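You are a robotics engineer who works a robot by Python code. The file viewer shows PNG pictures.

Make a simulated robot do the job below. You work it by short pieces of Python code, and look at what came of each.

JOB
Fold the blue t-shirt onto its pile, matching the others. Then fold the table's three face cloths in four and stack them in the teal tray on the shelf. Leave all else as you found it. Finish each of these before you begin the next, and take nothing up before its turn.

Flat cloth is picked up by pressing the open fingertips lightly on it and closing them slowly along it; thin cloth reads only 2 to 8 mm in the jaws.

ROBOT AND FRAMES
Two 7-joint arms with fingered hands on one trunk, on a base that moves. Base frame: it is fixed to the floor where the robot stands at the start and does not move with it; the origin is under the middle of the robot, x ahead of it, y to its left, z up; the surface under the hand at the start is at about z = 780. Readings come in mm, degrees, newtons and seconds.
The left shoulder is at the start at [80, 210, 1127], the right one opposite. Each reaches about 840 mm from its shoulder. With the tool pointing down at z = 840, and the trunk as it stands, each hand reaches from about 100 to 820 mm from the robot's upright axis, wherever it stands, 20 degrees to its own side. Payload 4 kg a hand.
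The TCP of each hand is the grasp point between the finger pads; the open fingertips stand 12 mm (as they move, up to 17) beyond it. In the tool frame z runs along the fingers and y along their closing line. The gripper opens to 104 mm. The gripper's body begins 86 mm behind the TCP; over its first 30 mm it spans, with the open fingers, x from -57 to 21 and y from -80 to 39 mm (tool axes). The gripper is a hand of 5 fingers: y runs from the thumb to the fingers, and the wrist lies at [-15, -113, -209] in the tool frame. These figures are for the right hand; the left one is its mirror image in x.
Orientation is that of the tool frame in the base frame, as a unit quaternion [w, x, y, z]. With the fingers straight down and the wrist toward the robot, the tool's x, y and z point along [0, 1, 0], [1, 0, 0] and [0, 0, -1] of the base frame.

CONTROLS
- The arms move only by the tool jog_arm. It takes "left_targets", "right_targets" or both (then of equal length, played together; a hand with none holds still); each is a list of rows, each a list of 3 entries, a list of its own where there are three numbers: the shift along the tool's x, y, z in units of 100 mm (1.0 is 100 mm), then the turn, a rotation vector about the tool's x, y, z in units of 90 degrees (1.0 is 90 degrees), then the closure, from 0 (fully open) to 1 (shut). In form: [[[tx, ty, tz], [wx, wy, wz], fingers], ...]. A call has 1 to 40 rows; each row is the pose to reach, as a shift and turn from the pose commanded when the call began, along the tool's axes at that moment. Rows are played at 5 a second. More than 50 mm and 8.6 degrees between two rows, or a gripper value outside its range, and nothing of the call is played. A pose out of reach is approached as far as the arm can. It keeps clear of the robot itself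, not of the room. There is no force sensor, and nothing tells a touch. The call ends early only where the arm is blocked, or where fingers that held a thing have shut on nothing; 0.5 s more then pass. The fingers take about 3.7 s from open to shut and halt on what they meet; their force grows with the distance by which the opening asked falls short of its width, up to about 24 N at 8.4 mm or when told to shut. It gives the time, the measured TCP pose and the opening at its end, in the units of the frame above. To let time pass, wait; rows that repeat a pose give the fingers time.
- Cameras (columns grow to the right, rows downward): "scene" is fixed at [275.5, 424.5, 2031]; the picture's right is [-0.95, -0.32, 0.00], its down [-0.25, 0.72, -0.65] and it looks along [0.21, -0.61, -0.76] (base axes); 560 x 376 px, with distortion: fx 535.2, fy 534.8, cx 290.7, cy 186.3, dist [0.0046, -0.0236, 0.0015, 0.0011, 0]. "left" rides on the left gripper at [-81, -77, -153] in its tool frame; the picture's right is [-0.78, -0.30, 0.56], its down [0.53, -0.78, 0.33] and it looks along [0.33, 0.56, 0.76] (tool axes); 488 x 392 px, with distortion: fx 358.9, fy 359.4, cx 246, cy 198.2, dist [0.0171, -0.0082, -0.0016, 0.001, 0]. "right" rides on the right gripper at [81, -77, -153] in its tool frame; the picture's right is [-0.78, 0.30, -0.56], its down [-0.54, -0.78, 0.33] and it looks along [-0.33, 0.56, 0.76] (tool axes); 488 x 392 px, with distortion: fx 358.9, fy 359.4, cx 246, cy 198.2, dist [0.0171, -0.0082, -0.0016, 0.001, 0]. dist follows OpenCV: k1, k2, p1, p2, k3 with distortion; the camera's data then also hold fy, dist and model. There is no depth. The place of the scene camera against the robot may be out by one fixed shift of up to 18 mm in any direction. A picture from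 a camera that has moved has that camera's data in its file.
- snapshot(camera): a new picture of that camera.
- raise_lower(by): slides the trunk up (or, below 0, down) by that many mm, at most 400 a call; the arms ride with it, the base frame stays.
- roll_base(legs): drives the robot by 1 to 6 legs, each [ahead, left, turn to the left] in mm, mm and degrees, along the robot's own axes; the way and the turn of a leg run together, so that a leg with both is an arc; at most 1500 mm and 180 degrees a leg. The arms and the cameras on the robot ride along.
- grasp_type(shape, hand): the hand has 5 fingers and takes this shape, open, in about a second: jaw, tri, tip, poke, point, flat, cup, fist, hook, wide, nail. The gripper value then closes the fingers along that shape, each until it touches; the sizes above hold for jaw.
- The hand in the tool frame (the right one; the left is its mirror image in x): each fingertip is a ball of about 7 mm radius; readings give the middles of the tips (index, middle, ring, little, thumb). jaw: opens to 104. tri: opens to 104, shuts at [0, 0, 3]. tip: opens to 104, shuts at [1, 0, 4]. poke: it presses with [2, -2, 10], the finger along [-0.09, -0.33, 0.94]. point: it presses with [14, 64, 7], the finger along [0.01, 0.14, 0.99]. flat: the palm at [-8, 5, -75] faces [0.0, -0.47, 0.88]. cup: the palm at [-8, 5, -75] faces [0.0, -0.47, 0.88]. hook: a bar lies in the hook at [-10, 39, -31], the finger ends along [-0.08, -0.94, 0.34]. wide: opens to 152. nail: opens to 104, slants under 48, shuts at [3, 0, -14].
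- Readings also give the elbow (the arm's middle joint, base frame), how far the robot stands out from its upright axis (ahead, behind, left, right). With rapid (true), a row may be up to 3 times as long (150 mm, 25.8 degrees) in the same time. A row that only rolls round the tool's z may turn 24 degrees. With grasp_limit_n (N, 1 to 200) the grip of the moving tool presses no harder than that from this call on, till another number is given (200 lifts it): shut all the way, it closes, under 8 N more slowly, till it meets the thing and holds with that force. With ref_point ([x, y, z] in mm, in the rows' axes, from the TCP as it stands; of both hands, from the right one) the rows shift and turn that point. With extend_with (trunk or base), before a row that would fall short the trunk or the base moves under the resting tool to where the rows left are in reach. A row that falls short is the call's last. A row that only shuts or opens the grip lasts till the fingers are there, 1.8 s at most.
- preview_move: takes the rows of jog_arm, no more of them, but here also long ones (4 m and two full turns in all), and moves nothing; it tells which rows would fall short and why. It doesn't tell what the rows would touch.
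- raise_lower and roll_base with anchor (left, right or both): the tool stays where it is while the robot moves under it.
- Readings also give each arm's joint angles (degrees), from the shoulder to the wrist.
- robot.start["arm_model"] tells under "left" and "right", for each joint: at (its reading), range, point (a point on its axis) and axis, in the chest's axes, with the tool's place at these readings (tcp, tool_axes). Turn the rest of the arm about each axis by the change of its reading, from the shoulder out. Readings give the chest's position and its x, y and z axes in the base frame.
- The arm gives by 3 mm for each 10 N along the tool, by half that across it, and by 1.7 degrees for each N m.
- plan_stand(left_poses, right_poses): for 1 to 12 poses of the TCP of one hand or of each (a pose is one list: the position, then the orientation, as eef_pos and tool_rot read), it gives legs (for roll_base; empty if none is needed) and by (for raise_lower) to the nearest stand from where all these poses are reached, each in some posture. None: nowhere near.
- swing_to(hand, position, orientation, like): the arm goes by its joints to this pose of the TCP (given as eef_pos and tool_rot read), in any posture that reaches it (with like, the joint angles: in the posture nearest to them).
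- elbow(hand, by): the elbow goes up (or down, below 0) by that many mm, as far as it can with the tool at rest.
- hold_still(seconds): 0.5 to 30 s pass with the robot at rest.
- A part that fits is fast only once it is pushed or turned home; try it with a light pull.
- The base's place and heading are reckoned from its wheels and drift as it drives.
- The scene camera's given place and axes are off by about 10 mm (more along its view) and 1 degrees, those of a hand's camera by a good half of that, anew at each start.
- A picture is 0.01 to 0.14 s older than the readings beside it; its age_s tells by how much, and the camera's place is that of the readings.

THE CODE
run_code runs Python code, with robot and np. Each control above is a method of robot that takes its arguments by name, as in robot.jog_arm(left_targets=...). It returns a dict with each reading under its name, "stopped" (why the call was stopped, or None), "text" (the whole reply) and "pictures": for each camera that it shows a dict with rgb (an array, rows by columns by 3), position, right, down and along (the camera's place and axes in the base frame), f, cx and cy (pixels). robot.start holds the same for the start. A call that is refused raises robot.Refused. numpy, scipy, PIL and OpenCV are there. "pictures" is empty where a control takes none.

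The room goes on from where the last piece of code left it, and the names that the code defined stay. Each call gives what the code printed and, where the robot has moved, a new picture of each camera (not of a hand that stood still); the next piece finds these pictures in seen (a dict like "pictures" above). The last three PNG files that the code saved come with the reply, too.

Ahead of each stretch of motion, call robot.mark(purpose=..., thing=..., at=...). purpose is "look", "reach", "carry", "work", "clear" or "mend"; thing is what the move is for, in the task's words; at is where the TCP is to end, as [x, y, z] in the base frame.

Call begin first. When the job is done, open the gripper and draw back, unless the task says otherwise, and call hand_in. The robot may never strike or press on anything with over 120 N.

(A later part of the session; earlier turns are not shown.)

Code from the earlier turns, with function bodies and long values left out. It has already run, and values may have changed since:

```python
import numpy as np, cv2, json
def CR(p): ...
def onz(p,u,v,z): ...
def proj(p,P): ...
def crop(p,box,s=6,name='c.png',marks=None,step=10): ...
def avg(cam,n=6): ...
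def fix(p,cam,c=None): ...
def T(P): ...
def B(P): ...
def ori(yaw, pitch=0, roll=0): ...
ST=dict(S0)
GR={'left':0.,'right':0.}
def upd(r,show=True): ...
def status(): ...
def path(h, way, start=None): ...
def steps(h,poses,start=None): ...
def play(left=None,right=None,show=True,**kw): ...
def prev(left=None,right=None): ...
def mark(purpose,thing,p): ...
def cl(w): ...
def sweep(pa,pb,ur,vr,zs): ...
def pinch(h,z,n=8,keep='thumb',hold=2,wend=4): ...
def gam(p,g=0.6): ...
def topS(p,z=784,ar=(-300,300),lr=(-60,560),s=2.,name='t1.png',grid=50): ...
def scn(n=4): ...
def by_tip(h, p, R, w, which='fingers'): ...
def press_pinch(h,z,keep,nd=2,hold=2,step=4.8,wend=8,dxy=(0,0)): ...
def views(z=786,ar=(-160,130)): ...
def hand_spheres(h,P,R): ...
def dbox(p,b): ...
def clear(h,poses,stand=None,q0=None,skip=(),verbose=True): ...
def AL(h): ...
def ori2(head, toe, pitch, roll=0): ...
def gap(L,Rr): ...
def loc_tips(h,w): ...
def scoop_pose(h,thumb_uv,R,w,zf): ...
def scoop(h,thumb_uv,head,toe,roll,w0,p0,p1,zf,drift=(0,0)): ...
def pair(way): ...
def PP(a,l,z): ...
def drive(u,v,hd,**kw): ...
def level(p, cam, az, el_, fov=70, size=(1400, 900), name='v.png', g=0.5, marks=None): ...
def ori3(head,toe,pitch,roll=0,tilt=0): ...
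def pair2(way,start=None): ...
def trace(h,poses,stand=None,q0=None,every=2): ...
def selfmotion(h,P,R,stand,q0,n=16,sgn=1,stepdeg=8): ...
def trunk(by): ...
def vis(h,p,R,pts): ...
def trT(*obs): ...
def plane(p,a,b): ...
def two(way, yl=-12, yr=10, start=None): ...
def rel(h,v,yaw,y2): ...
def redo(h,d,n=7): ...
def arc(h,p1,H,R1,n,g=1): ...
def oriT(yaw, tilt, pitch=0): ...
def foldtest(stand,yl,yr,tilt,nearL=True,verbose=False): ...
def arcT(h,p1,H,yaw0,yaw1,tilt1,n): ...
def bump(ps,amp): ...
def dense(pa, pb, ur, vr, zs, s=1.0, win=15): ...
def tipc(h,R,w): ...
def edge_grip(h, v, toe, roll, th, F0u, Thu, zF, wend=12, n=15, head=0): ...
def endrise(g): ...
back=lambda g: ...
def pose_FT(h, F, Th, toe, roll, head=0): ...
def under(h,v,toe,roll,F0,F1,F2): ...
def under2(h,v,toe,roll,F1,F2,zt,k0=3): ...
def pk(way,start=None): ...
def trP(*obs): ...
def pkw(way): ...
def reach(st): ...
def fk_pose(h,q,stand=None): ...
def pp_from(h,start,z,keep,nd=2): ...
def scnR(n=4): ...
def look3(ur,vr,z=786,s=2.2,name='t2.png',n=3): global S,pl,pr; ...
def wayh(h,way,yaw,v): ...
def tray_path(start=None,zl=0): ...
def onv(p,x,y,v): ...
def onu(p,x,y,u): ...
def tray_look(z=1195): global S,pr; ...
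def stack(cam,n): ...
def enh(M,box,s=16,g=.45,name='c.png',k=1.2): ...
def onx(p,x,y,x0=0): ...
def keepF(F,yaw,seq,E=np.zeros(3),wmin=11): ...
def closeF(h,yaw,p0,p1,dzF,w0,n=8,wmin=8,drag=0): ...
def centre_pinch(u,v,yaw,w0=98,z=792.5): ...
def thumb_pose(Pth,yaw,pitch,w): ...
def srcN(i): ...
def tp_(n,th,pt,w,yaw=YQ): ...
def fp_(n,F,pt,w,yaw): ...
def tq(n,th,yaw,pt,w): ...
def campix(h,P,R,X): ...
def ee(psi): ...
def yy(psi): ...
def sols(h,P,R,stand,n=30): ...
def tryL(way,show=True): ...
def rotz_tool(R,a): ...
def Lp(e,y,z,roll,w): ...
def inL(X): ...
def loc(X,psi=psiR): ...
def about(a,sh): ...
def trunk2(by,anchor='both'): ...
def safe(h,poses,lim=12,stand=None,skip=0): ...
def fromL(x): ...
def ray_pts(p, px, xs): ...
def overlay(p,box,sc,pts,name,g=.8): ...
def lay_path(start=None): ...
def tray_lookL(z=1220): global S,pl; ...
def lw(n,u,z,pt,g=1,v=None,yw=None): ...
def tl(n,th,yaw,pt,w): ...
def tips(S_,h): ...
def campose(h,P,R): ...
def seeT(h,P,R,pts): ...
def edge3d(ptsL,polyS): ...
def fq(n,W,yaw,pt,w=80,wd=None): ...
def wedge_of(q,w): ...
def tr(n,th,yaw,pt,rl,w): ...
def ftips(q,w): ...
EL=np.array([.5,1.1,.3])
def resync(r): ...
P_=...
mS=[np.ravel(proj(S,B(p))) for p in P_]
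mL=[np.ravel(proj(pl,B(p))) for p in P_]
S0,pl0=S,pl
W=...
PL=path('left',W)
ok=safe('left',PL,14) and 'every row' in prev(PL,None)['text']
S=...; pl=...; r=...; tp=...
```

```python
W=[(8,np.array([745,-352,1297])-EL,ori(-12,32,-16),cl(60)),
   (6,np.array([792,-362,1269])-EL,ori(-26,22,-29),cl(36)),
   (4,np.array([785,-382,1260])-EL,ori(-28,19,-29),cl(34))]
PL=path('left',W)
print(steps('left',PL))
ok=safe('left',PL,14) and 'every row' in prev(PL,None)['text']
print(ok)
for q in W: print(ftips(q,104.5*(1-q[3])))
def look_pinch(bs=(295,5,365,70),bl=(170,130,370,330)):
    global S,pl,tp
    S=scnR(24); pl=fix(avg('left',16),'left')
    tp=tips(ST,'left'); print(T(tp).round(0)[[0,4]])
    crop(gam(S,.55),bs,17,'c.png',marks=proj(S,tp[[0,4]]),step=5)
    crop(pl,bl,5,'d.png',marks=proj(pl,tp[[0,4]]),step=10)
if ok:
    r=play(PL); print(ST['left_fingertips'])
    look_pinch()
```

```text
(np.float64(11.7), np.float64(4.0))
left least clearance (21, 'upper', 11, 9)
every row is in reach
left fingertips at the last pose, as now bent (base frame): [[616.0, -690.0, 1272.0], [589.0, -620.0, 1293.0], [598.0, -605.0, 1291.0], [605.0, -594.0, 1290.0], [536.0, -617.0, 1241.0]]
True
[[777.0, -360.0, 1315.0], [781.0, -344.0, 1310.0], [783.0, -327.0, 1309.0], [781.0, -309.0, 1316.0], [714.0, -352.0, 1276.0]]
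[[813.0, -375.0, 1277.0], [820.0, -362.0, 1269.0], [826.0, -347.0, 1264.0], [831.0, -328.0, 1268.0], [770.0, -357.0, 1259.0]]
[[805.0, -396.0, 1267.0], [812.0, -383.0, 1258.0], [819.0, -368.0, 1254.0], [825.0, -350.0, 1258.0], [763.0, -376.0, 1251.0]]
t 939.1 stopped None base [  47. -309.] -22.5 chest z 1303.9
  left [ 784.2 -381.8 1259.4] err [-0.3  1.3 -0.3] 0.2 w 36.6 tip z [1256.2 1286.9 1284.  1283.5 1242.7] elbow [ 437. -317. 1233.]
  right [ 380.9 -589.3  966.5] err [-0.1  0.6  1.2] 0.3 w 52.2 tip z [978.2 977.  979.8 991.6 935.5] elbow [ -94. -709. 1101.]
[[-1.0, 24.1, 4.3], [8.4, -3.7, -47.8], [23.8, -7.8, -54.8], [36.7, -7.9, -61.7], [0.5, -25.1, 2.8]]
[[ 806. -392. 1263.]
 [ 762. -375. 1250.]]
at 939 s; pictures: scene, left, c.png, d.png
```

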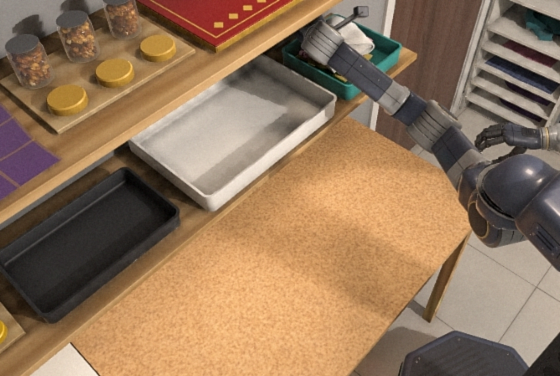

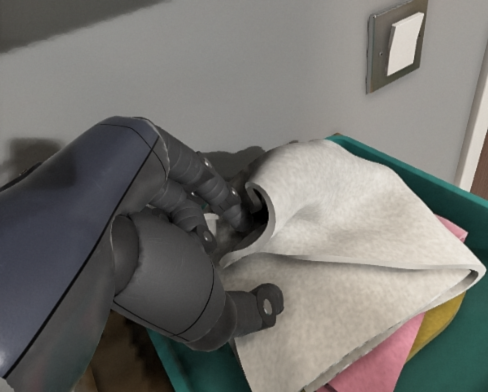

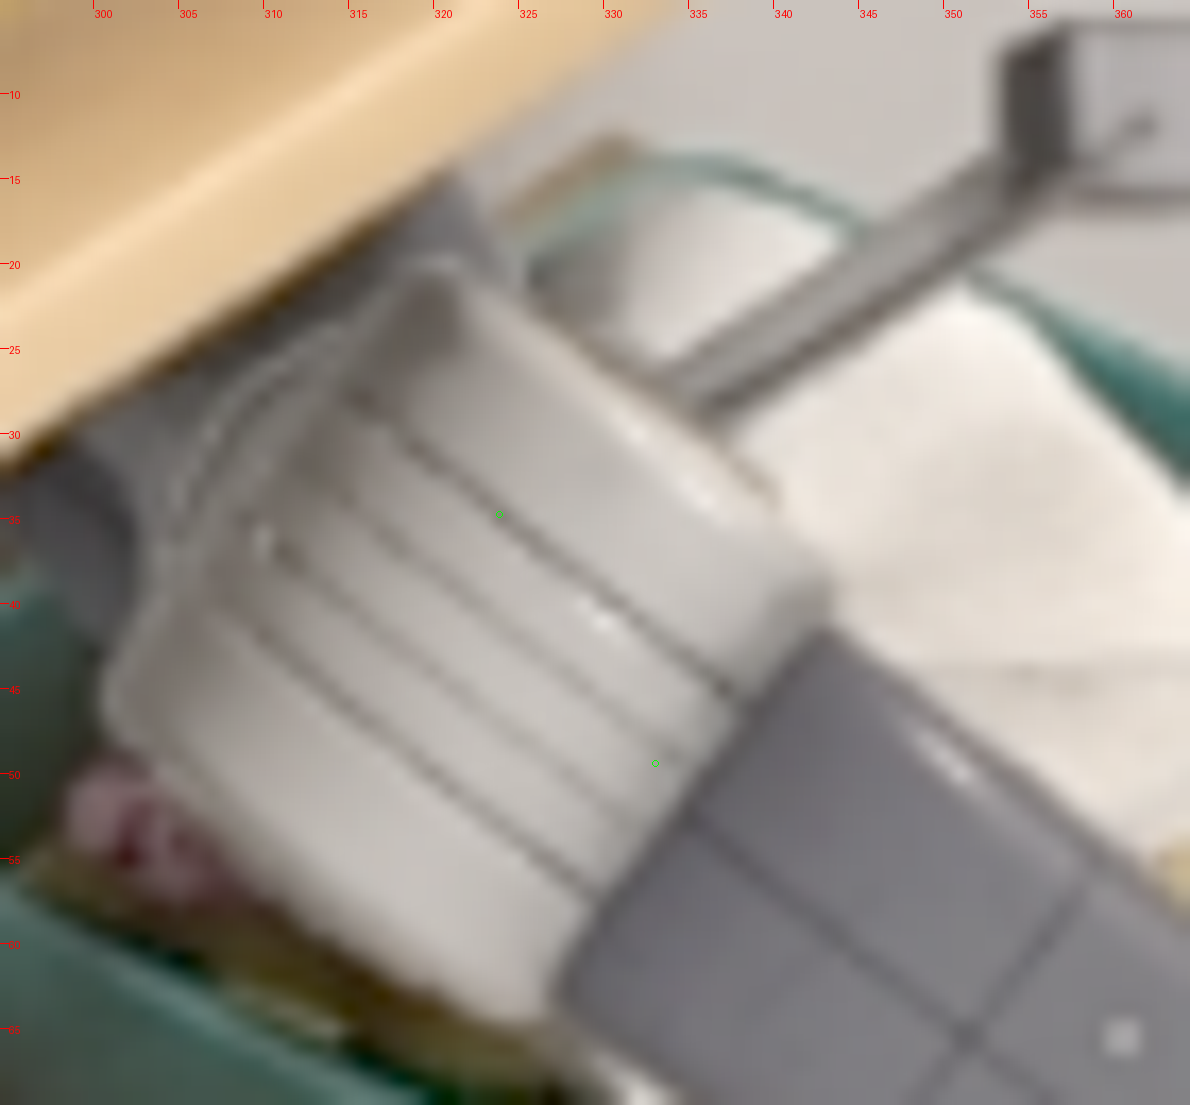

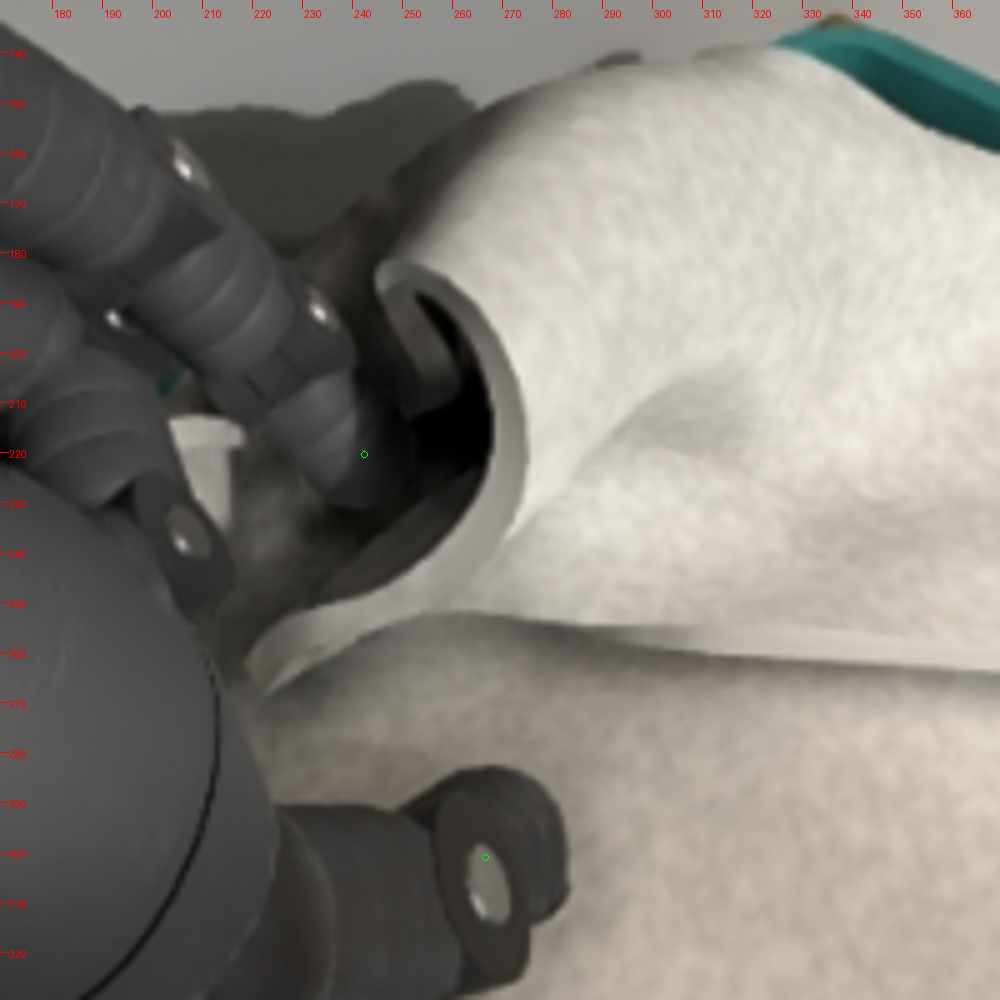

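```python
print(trT((pl0,321,253.5),(pl,222,265)))
crop(pl,(200,170,340,310),7,'d.png',marks=proj(pl,B(np.array(P_[:12]+[(785,-383.5,1257)]))),step=10)
def edge2(pa,ptsA,pb,polyB):
    polyB=np.array(polyB,float); tt=np.linspace(0,len(polyB)-1,200)
    PS=np.stack([np.interp(tt,np.arange(len(polyB)),polyB[:,k]) for k in (0,1)],1)
    for a in ptsA:
        best=min(((trT((pb,*s),(pa,*a))) for s in PS),key=lambda r:r[1].sum())
        print(a,best)
print('left edge'); edge2(pl,[(229,255),(245,252),(258,245),(268,232),(271,215),(266,195)],S0,[(318,46),(321,42),(326,40.8),(330,38.5),(332.6,35),(333,31),(331,27),(329,25.5)])
print('near edge'); edge2(pl,[(235,260),(248,254),(262,251),(280,253),(310,257)],S0,[(318,46),(322,44.5),(328,43),(335,42.7),(342,43),(350,43)])
```

```text
(array([ 800.7, -370.3, 1245.1]), array([0.5, 0.5]))
left edge
(229, 255) (array([ 809.9, -379.6, 1239.2]), array([0., 0.]))
(245, 252) (array([ 782. , -379.1, 1266.6]), array([0., 0.]))
(258, 245) (array([ 783.1, -387.7, 1264.5]), array([0.1, 0.1]))
(268, 232) (array([ 819.9, -414.8, 1226.4]), array([0., 0.]))
(271, 215) (array([ 783.6, -399.1, 1278.3]), array([0., 0.]))
(266, 195) (array([ 792.5, -403.4, 1283.8]), array([0., 0.]))
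near edge
(235, 260) (array([ 799.1, -378.5, 1245.1]), array([0., 0.]))
(248, 254) (array([ 802.6, -388.9, 1239.1]), array([0., 0.]))
(262, 251) (array([ 798.2, -396.5, 1239.6]), array([0., 0.]))
(280, 253) (array([ 787.1, -402.3, 1242.9]), array([0., 0.]))
(310, 257) (array([ 772.3, -412.6, 1244.1]), array([0.1, 0.1]))
at 939 s; pictures: d.png
```

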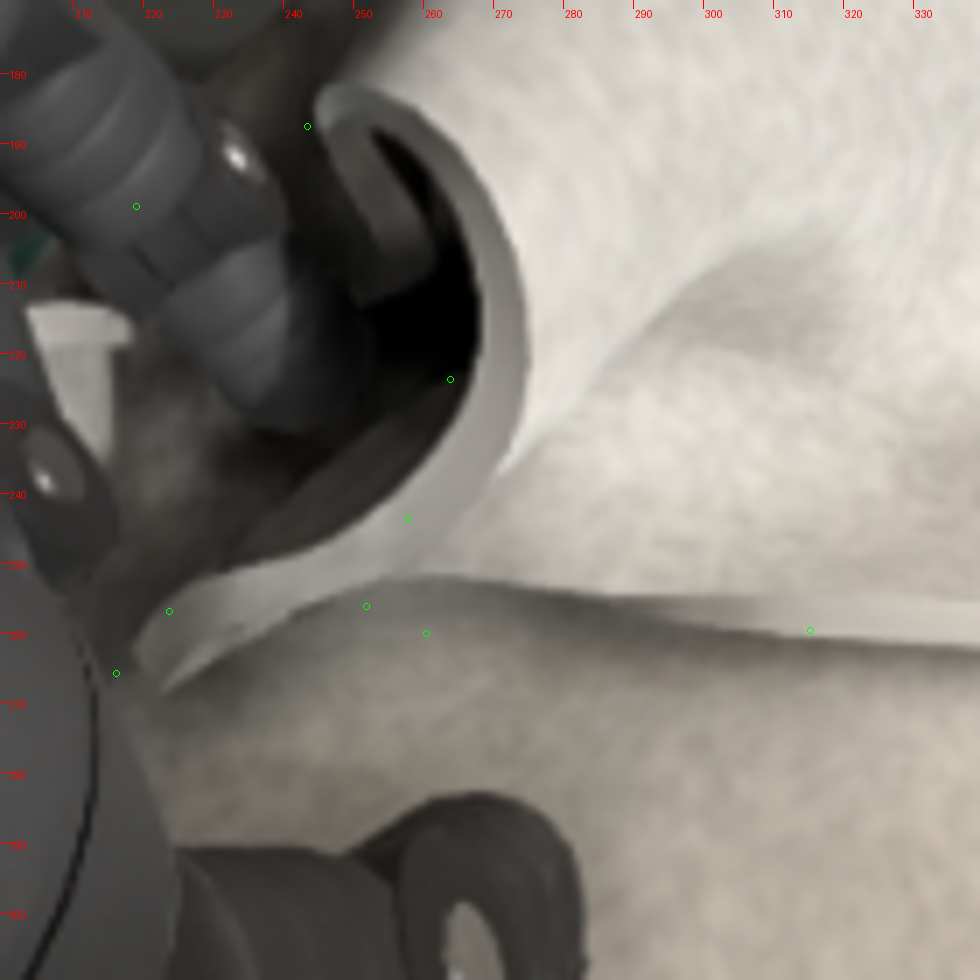

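```python
W=[(4,np.array([786,-386,1258.5])-EL,ori(-28,19,-29),cl(14)),
   (4,np.array([786,-386,1258.5])-EL,ori(-28,19,-29),1.0),
   (2,np.array([786,-386,1258.5])-EL,ori(-28,19,-29),1.0)]
PL=path('left',W)
ok=safe('left',PL,14) and 'every row' in prev(PL,None)['text']
if ok:
    r=play(PL,grasp_limit_n=5); resync(r); print(ST['left_fingertips'])
    look_pinch(bl=(180,150,360,330))
```

```text
left least clearance (27, 'upper', 0, 9)
every row is in reach
left fingertips at the last pose, as now bent (base frame): [[594.0, -675.0, 1262.0], [588.0, -624.0, 1291.0], [598.0, -609.0, 1289.0], [606.0, -598.0, 1289.0], [559.0, -643.0, 1249.0]]
t 942.6 stopped None base [  47. -309.] -22.5 chest z 1303.9
  left [ 785.5 -385.3 1258.5] err [0.  1.8 0.3] 0.2 w 10.0 tip z [1251.3 1293.9 1290.5 1289.  1247.4] elbow [ 436. -318. 1233.]
  right [ 380.9 -589.3  966.5] err [-0.1  0.6  1.2] 0.3 w 52.2 tip z [978.2 977.  979.8 991.6 935.5] elbow [ -94. -709. 1101.]
[[-0.7, 6.8, 3.0], [8.1, -3.6, -57.2], [24.6, -4.9, -63.3], [35.8, -7.0, -68.7], [0.1, -10.1, 1.4]]
[[ 792. -390. 1258.]
 [ 777. -383. 1254.]]
at 943 s; pictures: scene, left, c.png, d.png
```

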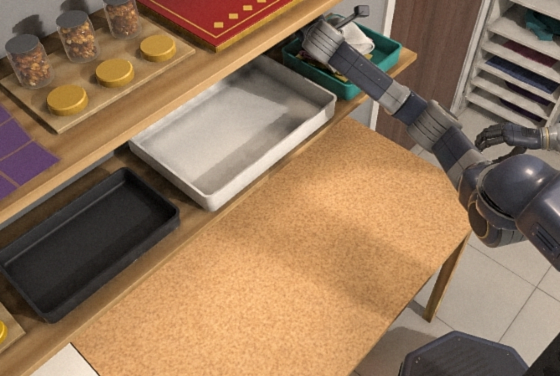

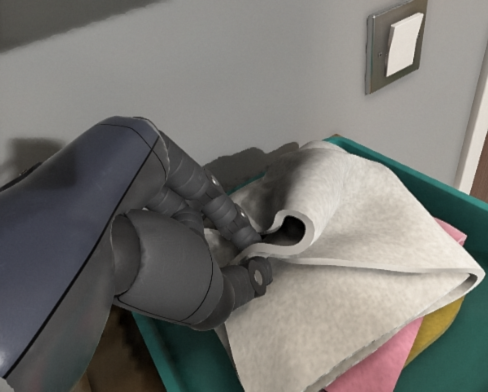

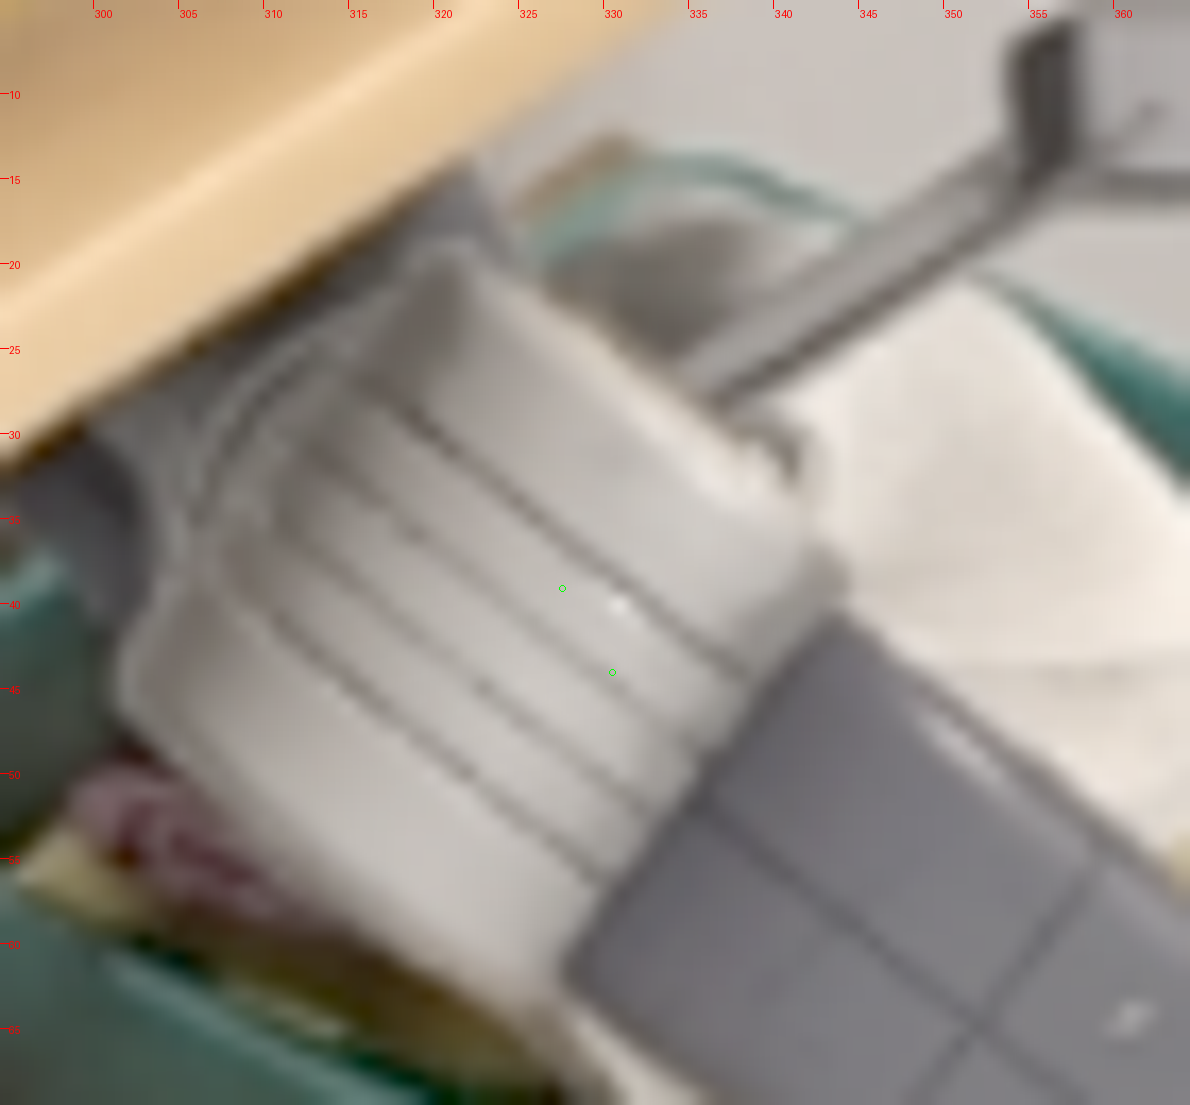

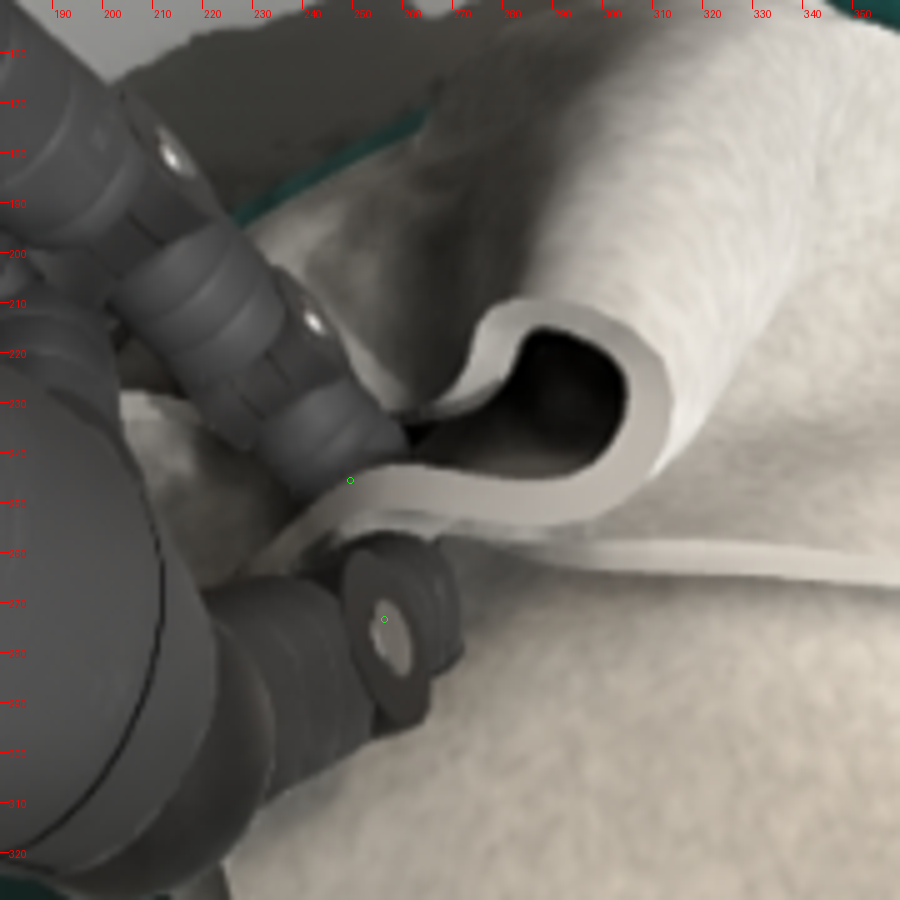

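```python
mark('mend','white face cloth',(744,-365,1256))
W=[(4,np.array([772,-378,1265])-EL,ori(-15,21,-28),1.0),
   (6,np.array([745,-365,1256])-EL,ori(8,21,-26),1.0)]
PL=path('left',W)
print(steps('left',PL))
ok=safe('left',PL,14) and 'every row' in prev(PL,None)['text']
if ok:
    r=play(PL); resync(r); print(ST['left_fingertips'])
    look_pinch(bl=(180,130,400,350))
```

```text
(np.float64(6.9), np.float64(3.8))
left least clearance (26, 'upper', 2, 9)
every row is in reach
left fingertips at the last pose, as now bent (base frame): [[555.0, -625.0, 1256.0], [533.0, -587.0, 1299.0], [533.0, -569.0, 1297.0], [534.0, -557.0, 1296.0], [539.0, -622.0, 1251.0]]
t 945.1 stopped None base [  47. -309.] -22.5 chest z 1302.9
  left [ 744.2 -365.3 1255.6] err [-0.3  0.8 -0.1] 0.1 w 9.4 tip z [1248.6 1292.  1289.5 1288.4 1244.3] elbow [ 352. -369. 1173.]
  right [ 380.7 -589.7  966.4] err [-0.4  0.1  1.1] 0.3 w 52.2 tip z [978.1 976.9 979.7 991.5 935.4] elbow [ -94. -709. 1101.]
[[-0.7, 6.8, 3.0], [8.1, -3.6, -57.2], [24.6, -4.9, -63.3], [35.8, -7.0, -68.7], [-0.1, -8.7, 1.8]]
[[ 752. -365. 1256.]
 [ 737. -369. 1251.]]
at 945 s; pictures: scene, left, c.png, d.png
```

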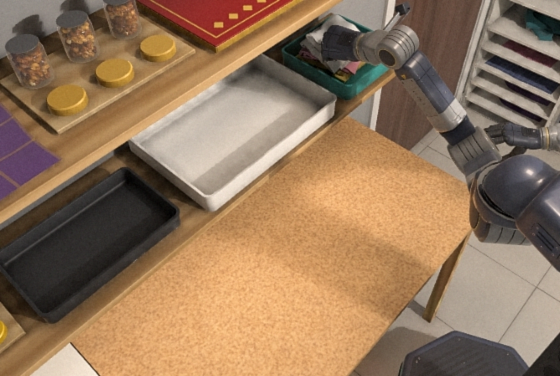

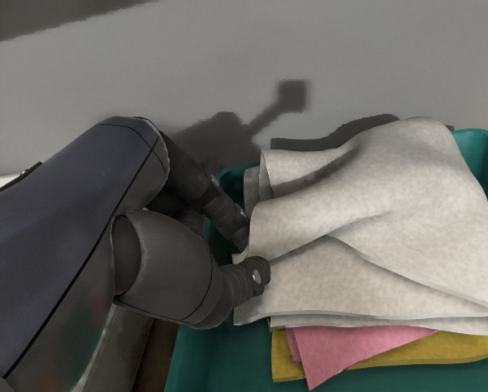

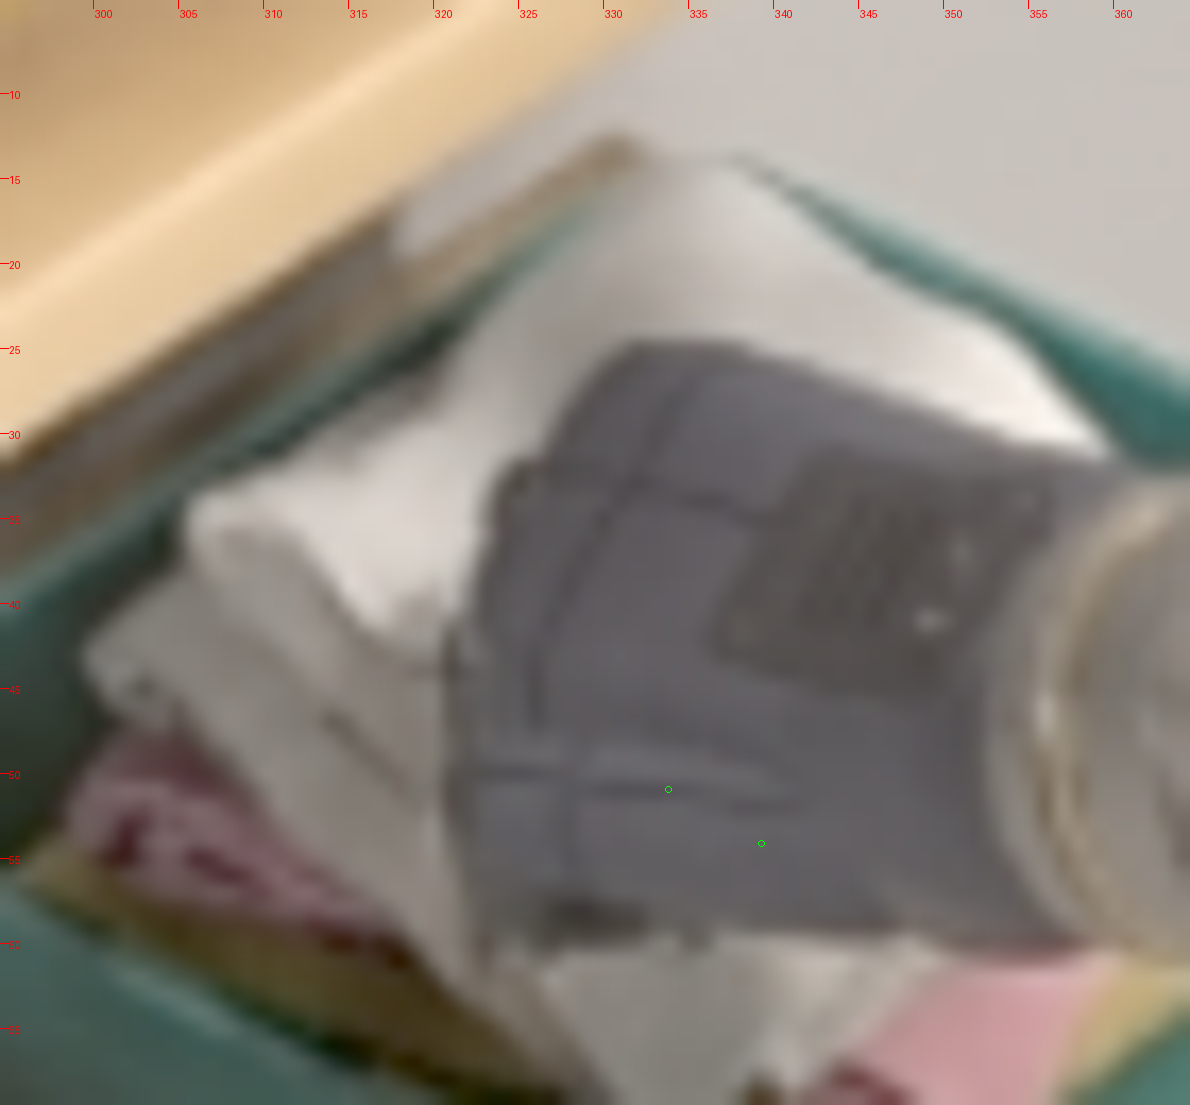

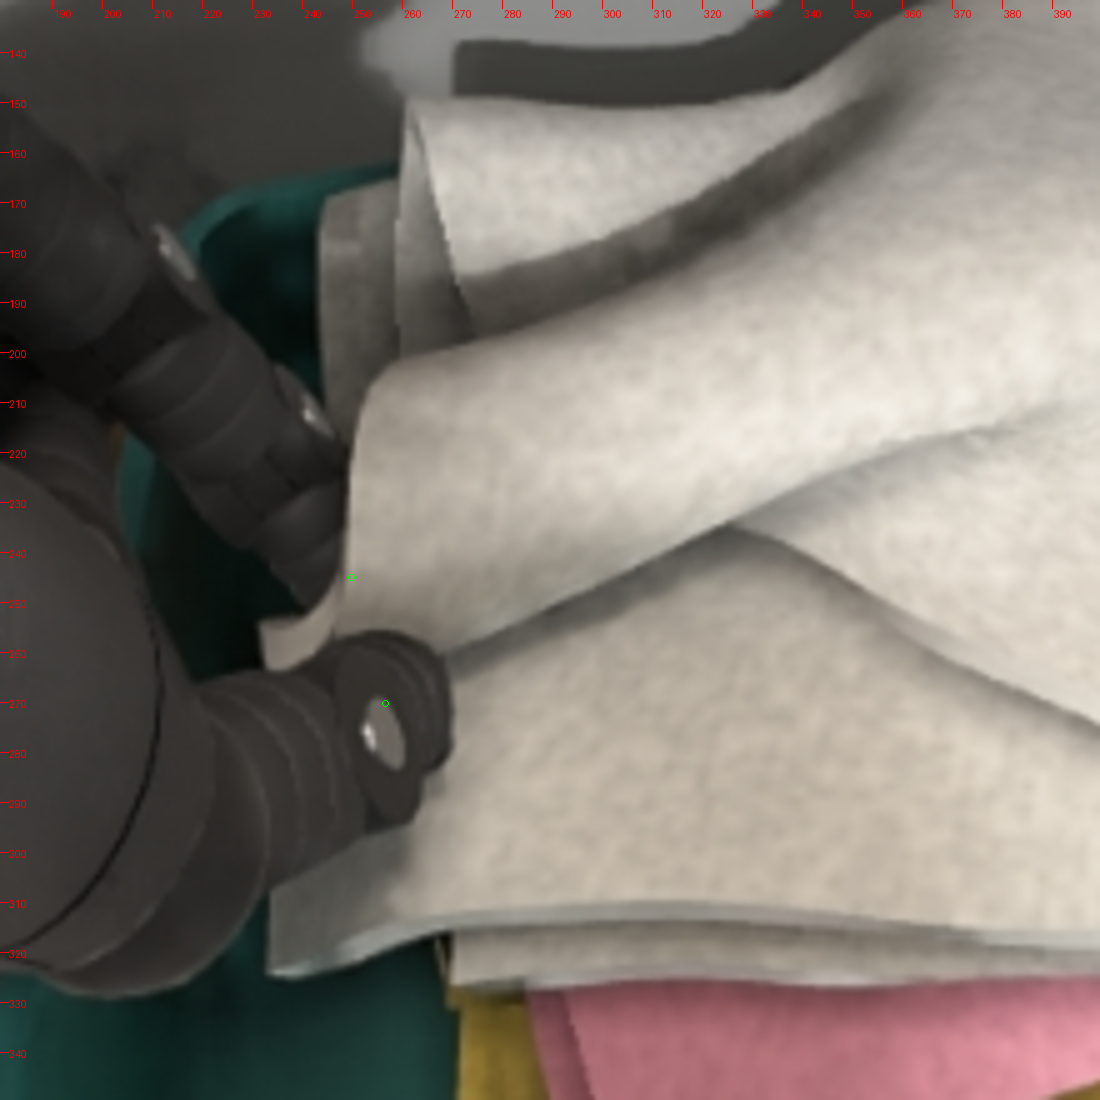

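```python
for px,z in [((325,234),1243),((360,257),1242),((400,275),1238),((440,292),1234),((487,308),1228),((262,152),1264),((245,170),1248),((233,324),1210),((271,326),1213),((275,198),1255),((320,310),1228)]:
    print(px,z,T(onz(pl,*px,z)).round(0))
print(trT((S,306.5,34.5),(pl,262,152)), trT((S,299.8,43),(pl,245,170)))
crop(pl,(200,100,488,392),4,'d.png',step=10)
```

```text
(325, 234) 1243 [ 766. -406. 1243.]
(360, 257) 1242 [ 747. -422. 1242.]
(400, 275) 1238 [ 736. -440. 1238.]
(440, 292) 1234 [ 727. -456. 1234.]
(487, 308) 1228 [ 720. -474. 1228.]
(262, 152) 1264 [ 832. -371. 1264.]
(245, 170) 1248 [ 837. -355. 1248.]
(233, 324) 1210 [ 733. -345. 1210.]
(271, 326) 1213 [ 728. -369. 1213.]
(275, 198) 1255 [ 790. -379. 1255.]
(320, 310) 1228 [ 726. -398. 1228.]
(array([ 843.3, -369.8, 1257.9]), array([0.8, 0.8])) (array([ 849.9, -352. , 1239.6]), array([0.4, 0.4]))
at 945 s; pictures: d.png
```

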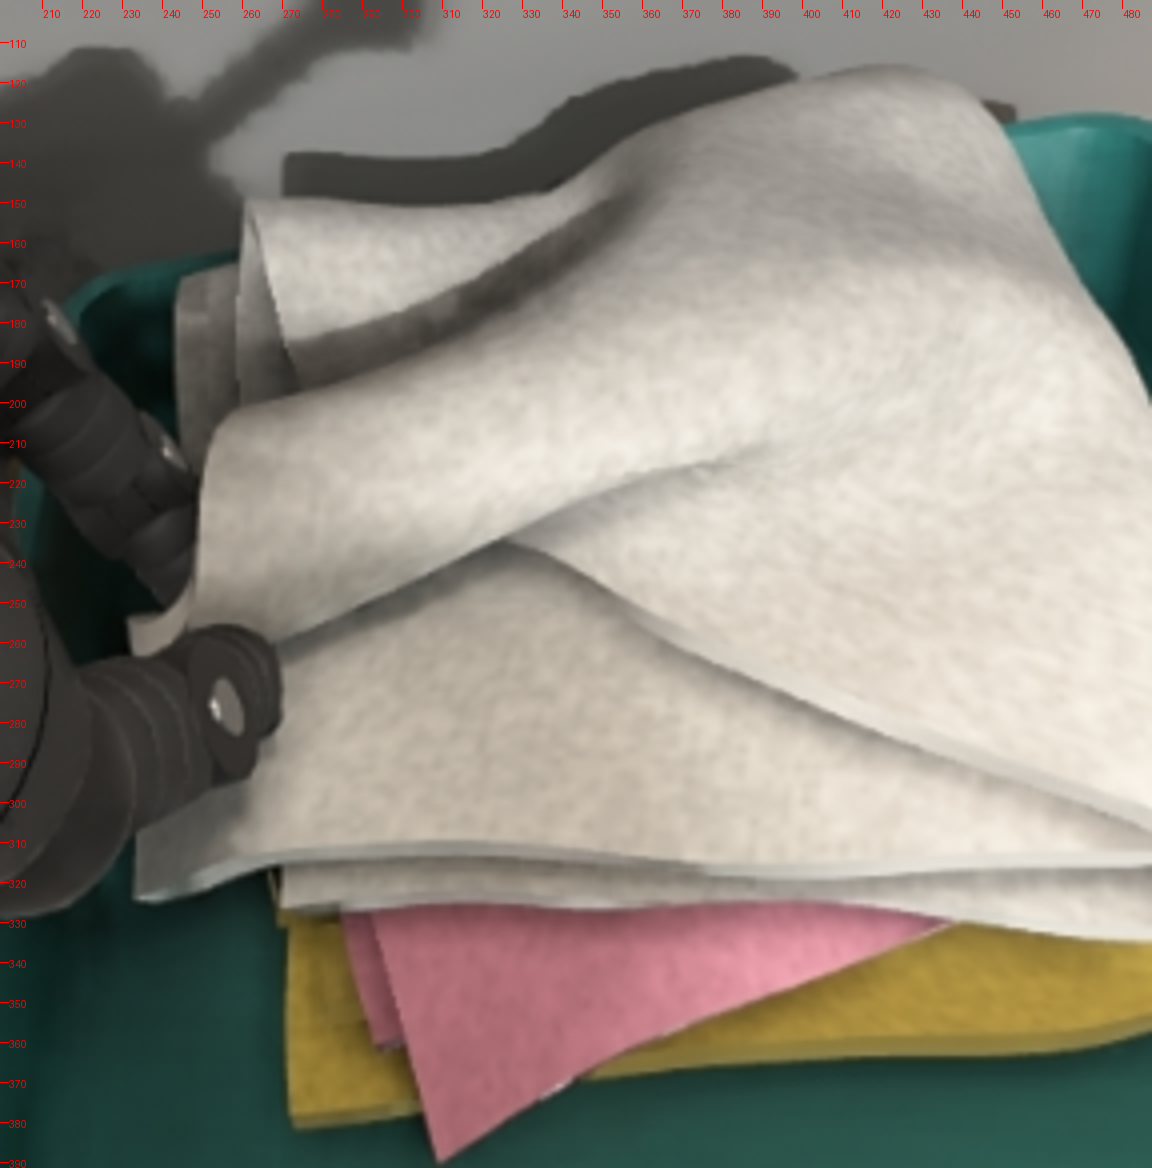

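```python
mark('mend','white face cloth',(727,-361,1256))
W=[(5,np.array([727,-361,1256])-EL,ori(14,19,-26),1.0)]
PL=path('left',W)
print(steps('left',PL))
ok=safe('left',PL,14) and 'every row' in prev(PL,None)['text']
if ok:
    r=play(PL); resync(r); print(ST['left_fingertips'])
    look_pinch(bl=(200,100,488,392))
    crop(pl,(200,100,488,392),4,'d.png',step=10)
```

```text
(np.float64(5.5), np.float64(1.1))
left least clearance (42, 'tray_near', 0, 7)
every row is in reach
left fingertips at the last pose, as now bent (base frame): [[540.0, -614.0, 1255.0], [516.0, -578.0, 1300.0], [515.0, -560.0, 1297.0], [514.0, -548.0, 1297.0], [525.0, -613.0, 1251.0]]
t 946.6 stopped None base [  47. -309.] -22.5 chest z 1302.9
  left [ 726.4 -361.4 1256.3] err [-0.1  0.7  0.6] 0.3 w 9.4 tip z [1249.1 1293.2 1290.7 1289.7 1244.3] elbow [ 341. -375. 1171.]
  right [ 380.6 -589.6  966.4] err [-0.4  0.2  1.1] 0.3 w 52.2 tip z [978.1 976.9 979.7 991.5 935.4] elbow [ -94. -709. 1101.]
[[-0.7, 6.8, 3.0], [8.1, -3.6, -57.2], [24.6, -4.9, -63.3], [35.8, -7.0, -68.7], [0.7, -9.5, 2.2]]
[[ 734. -361. 1256.]
 [ 719. -365. 1251.]]
at 947 s; pictures: scene, left, c.png, d.png
```

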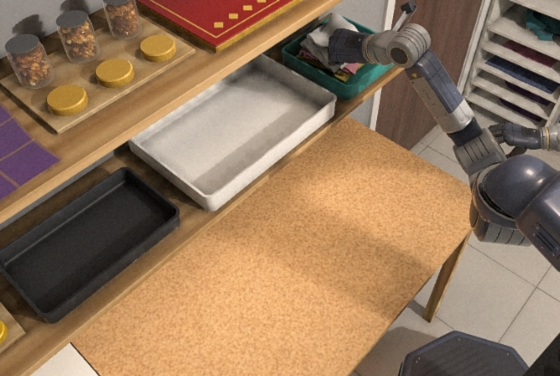

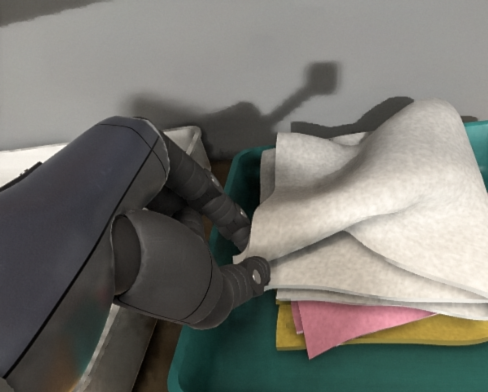

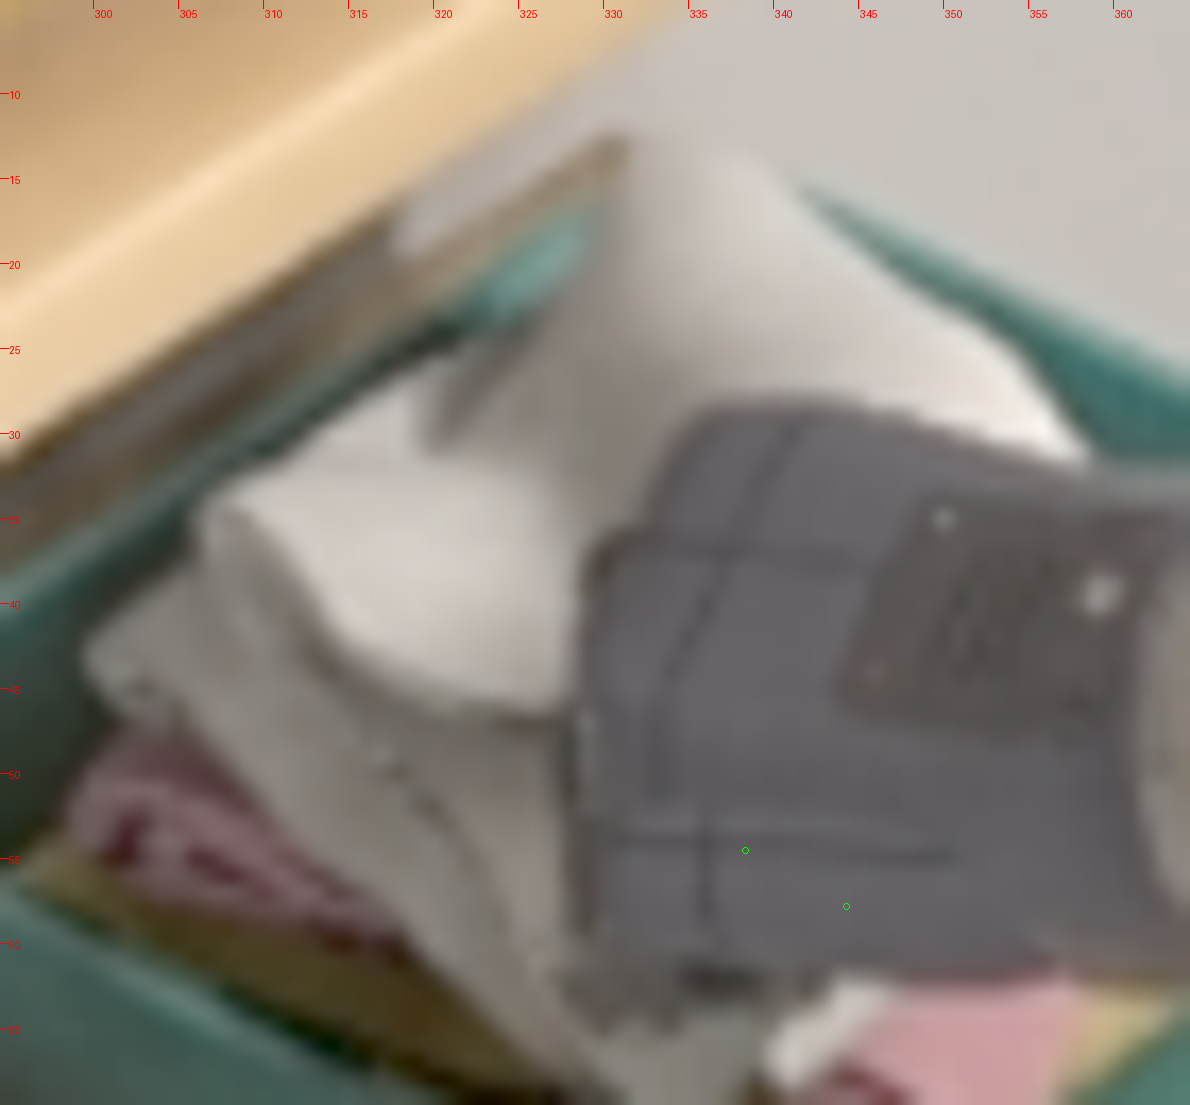

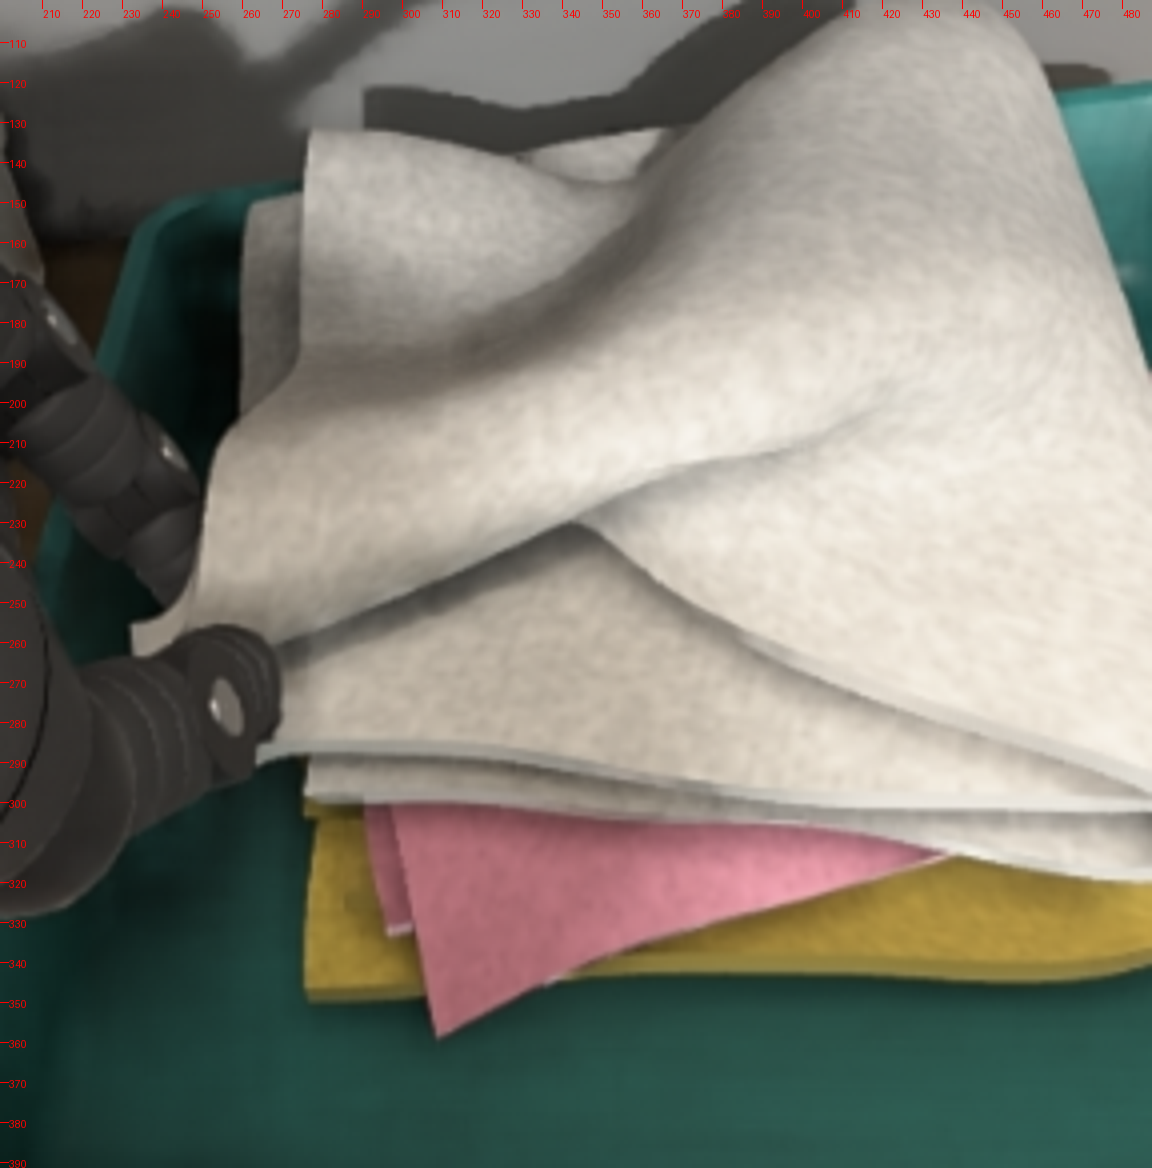

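```python
mark('mend','white face cloth',(738,-353,1250))
W=[(5,np.array([738,-353,1250])-EL,ori(16,14,-31),1.0)]
PL=path('left',W)
print(steps('left',PL))
ok=safe('left',PL,14) and 'every row' in prev(PL,None)['text']
if ok:
    r=play(PL); resync(r); print(ST['left_fingertips'])
    look_pinch(bl=(200,100,488,392))
    crop(pl,(200,100,488,392),4,'d.png',step=10)
```

```text
(np.float64(4.4), np.float64(1.3))
left least clearance (37, 'upper', 4, 10)
every row is in reach
left fingertips at the last pose, as now bent (base frame): [[553.0, -611.0, 1249.0], [534.0, -572.0, 1292.0], [532.0, -554.0, 1289.0], [531.0, -542.0, 1287.0], [538.0, -609.0, 1245.0]]
t 948.0 stopped None base [  47. -309.] -22.5 chest z 1303.3
  left [ 737.3 -353.3 1249.8] err [-0.2  0.8  0.1] 0.2 w 9.4 tip z [1242.1 1285.5 1281.8 1280.1 1238.6] elbow [ 352. -376. 1184.]
  right [ 380.8 -589.6  966.4] err [-0.2  0.3  1.1] 0.3 w 52.2 tip z [978.1 976.9 979.7 991.5 935.4] elbow [ -94. -709. 1101.]
[[-0.7, 6.8, 3.0], [8.1, -3.6, -57.2], [24.6, -4.9, -63.3], [35.8, -7.0, -68.7], [0.7, -9.5, 2.2]]
[[ 745. -352. 1249.]
 [ 729. -357. 1246.]]
at 948 s; pictures: scene, left, c.png, d.png
```

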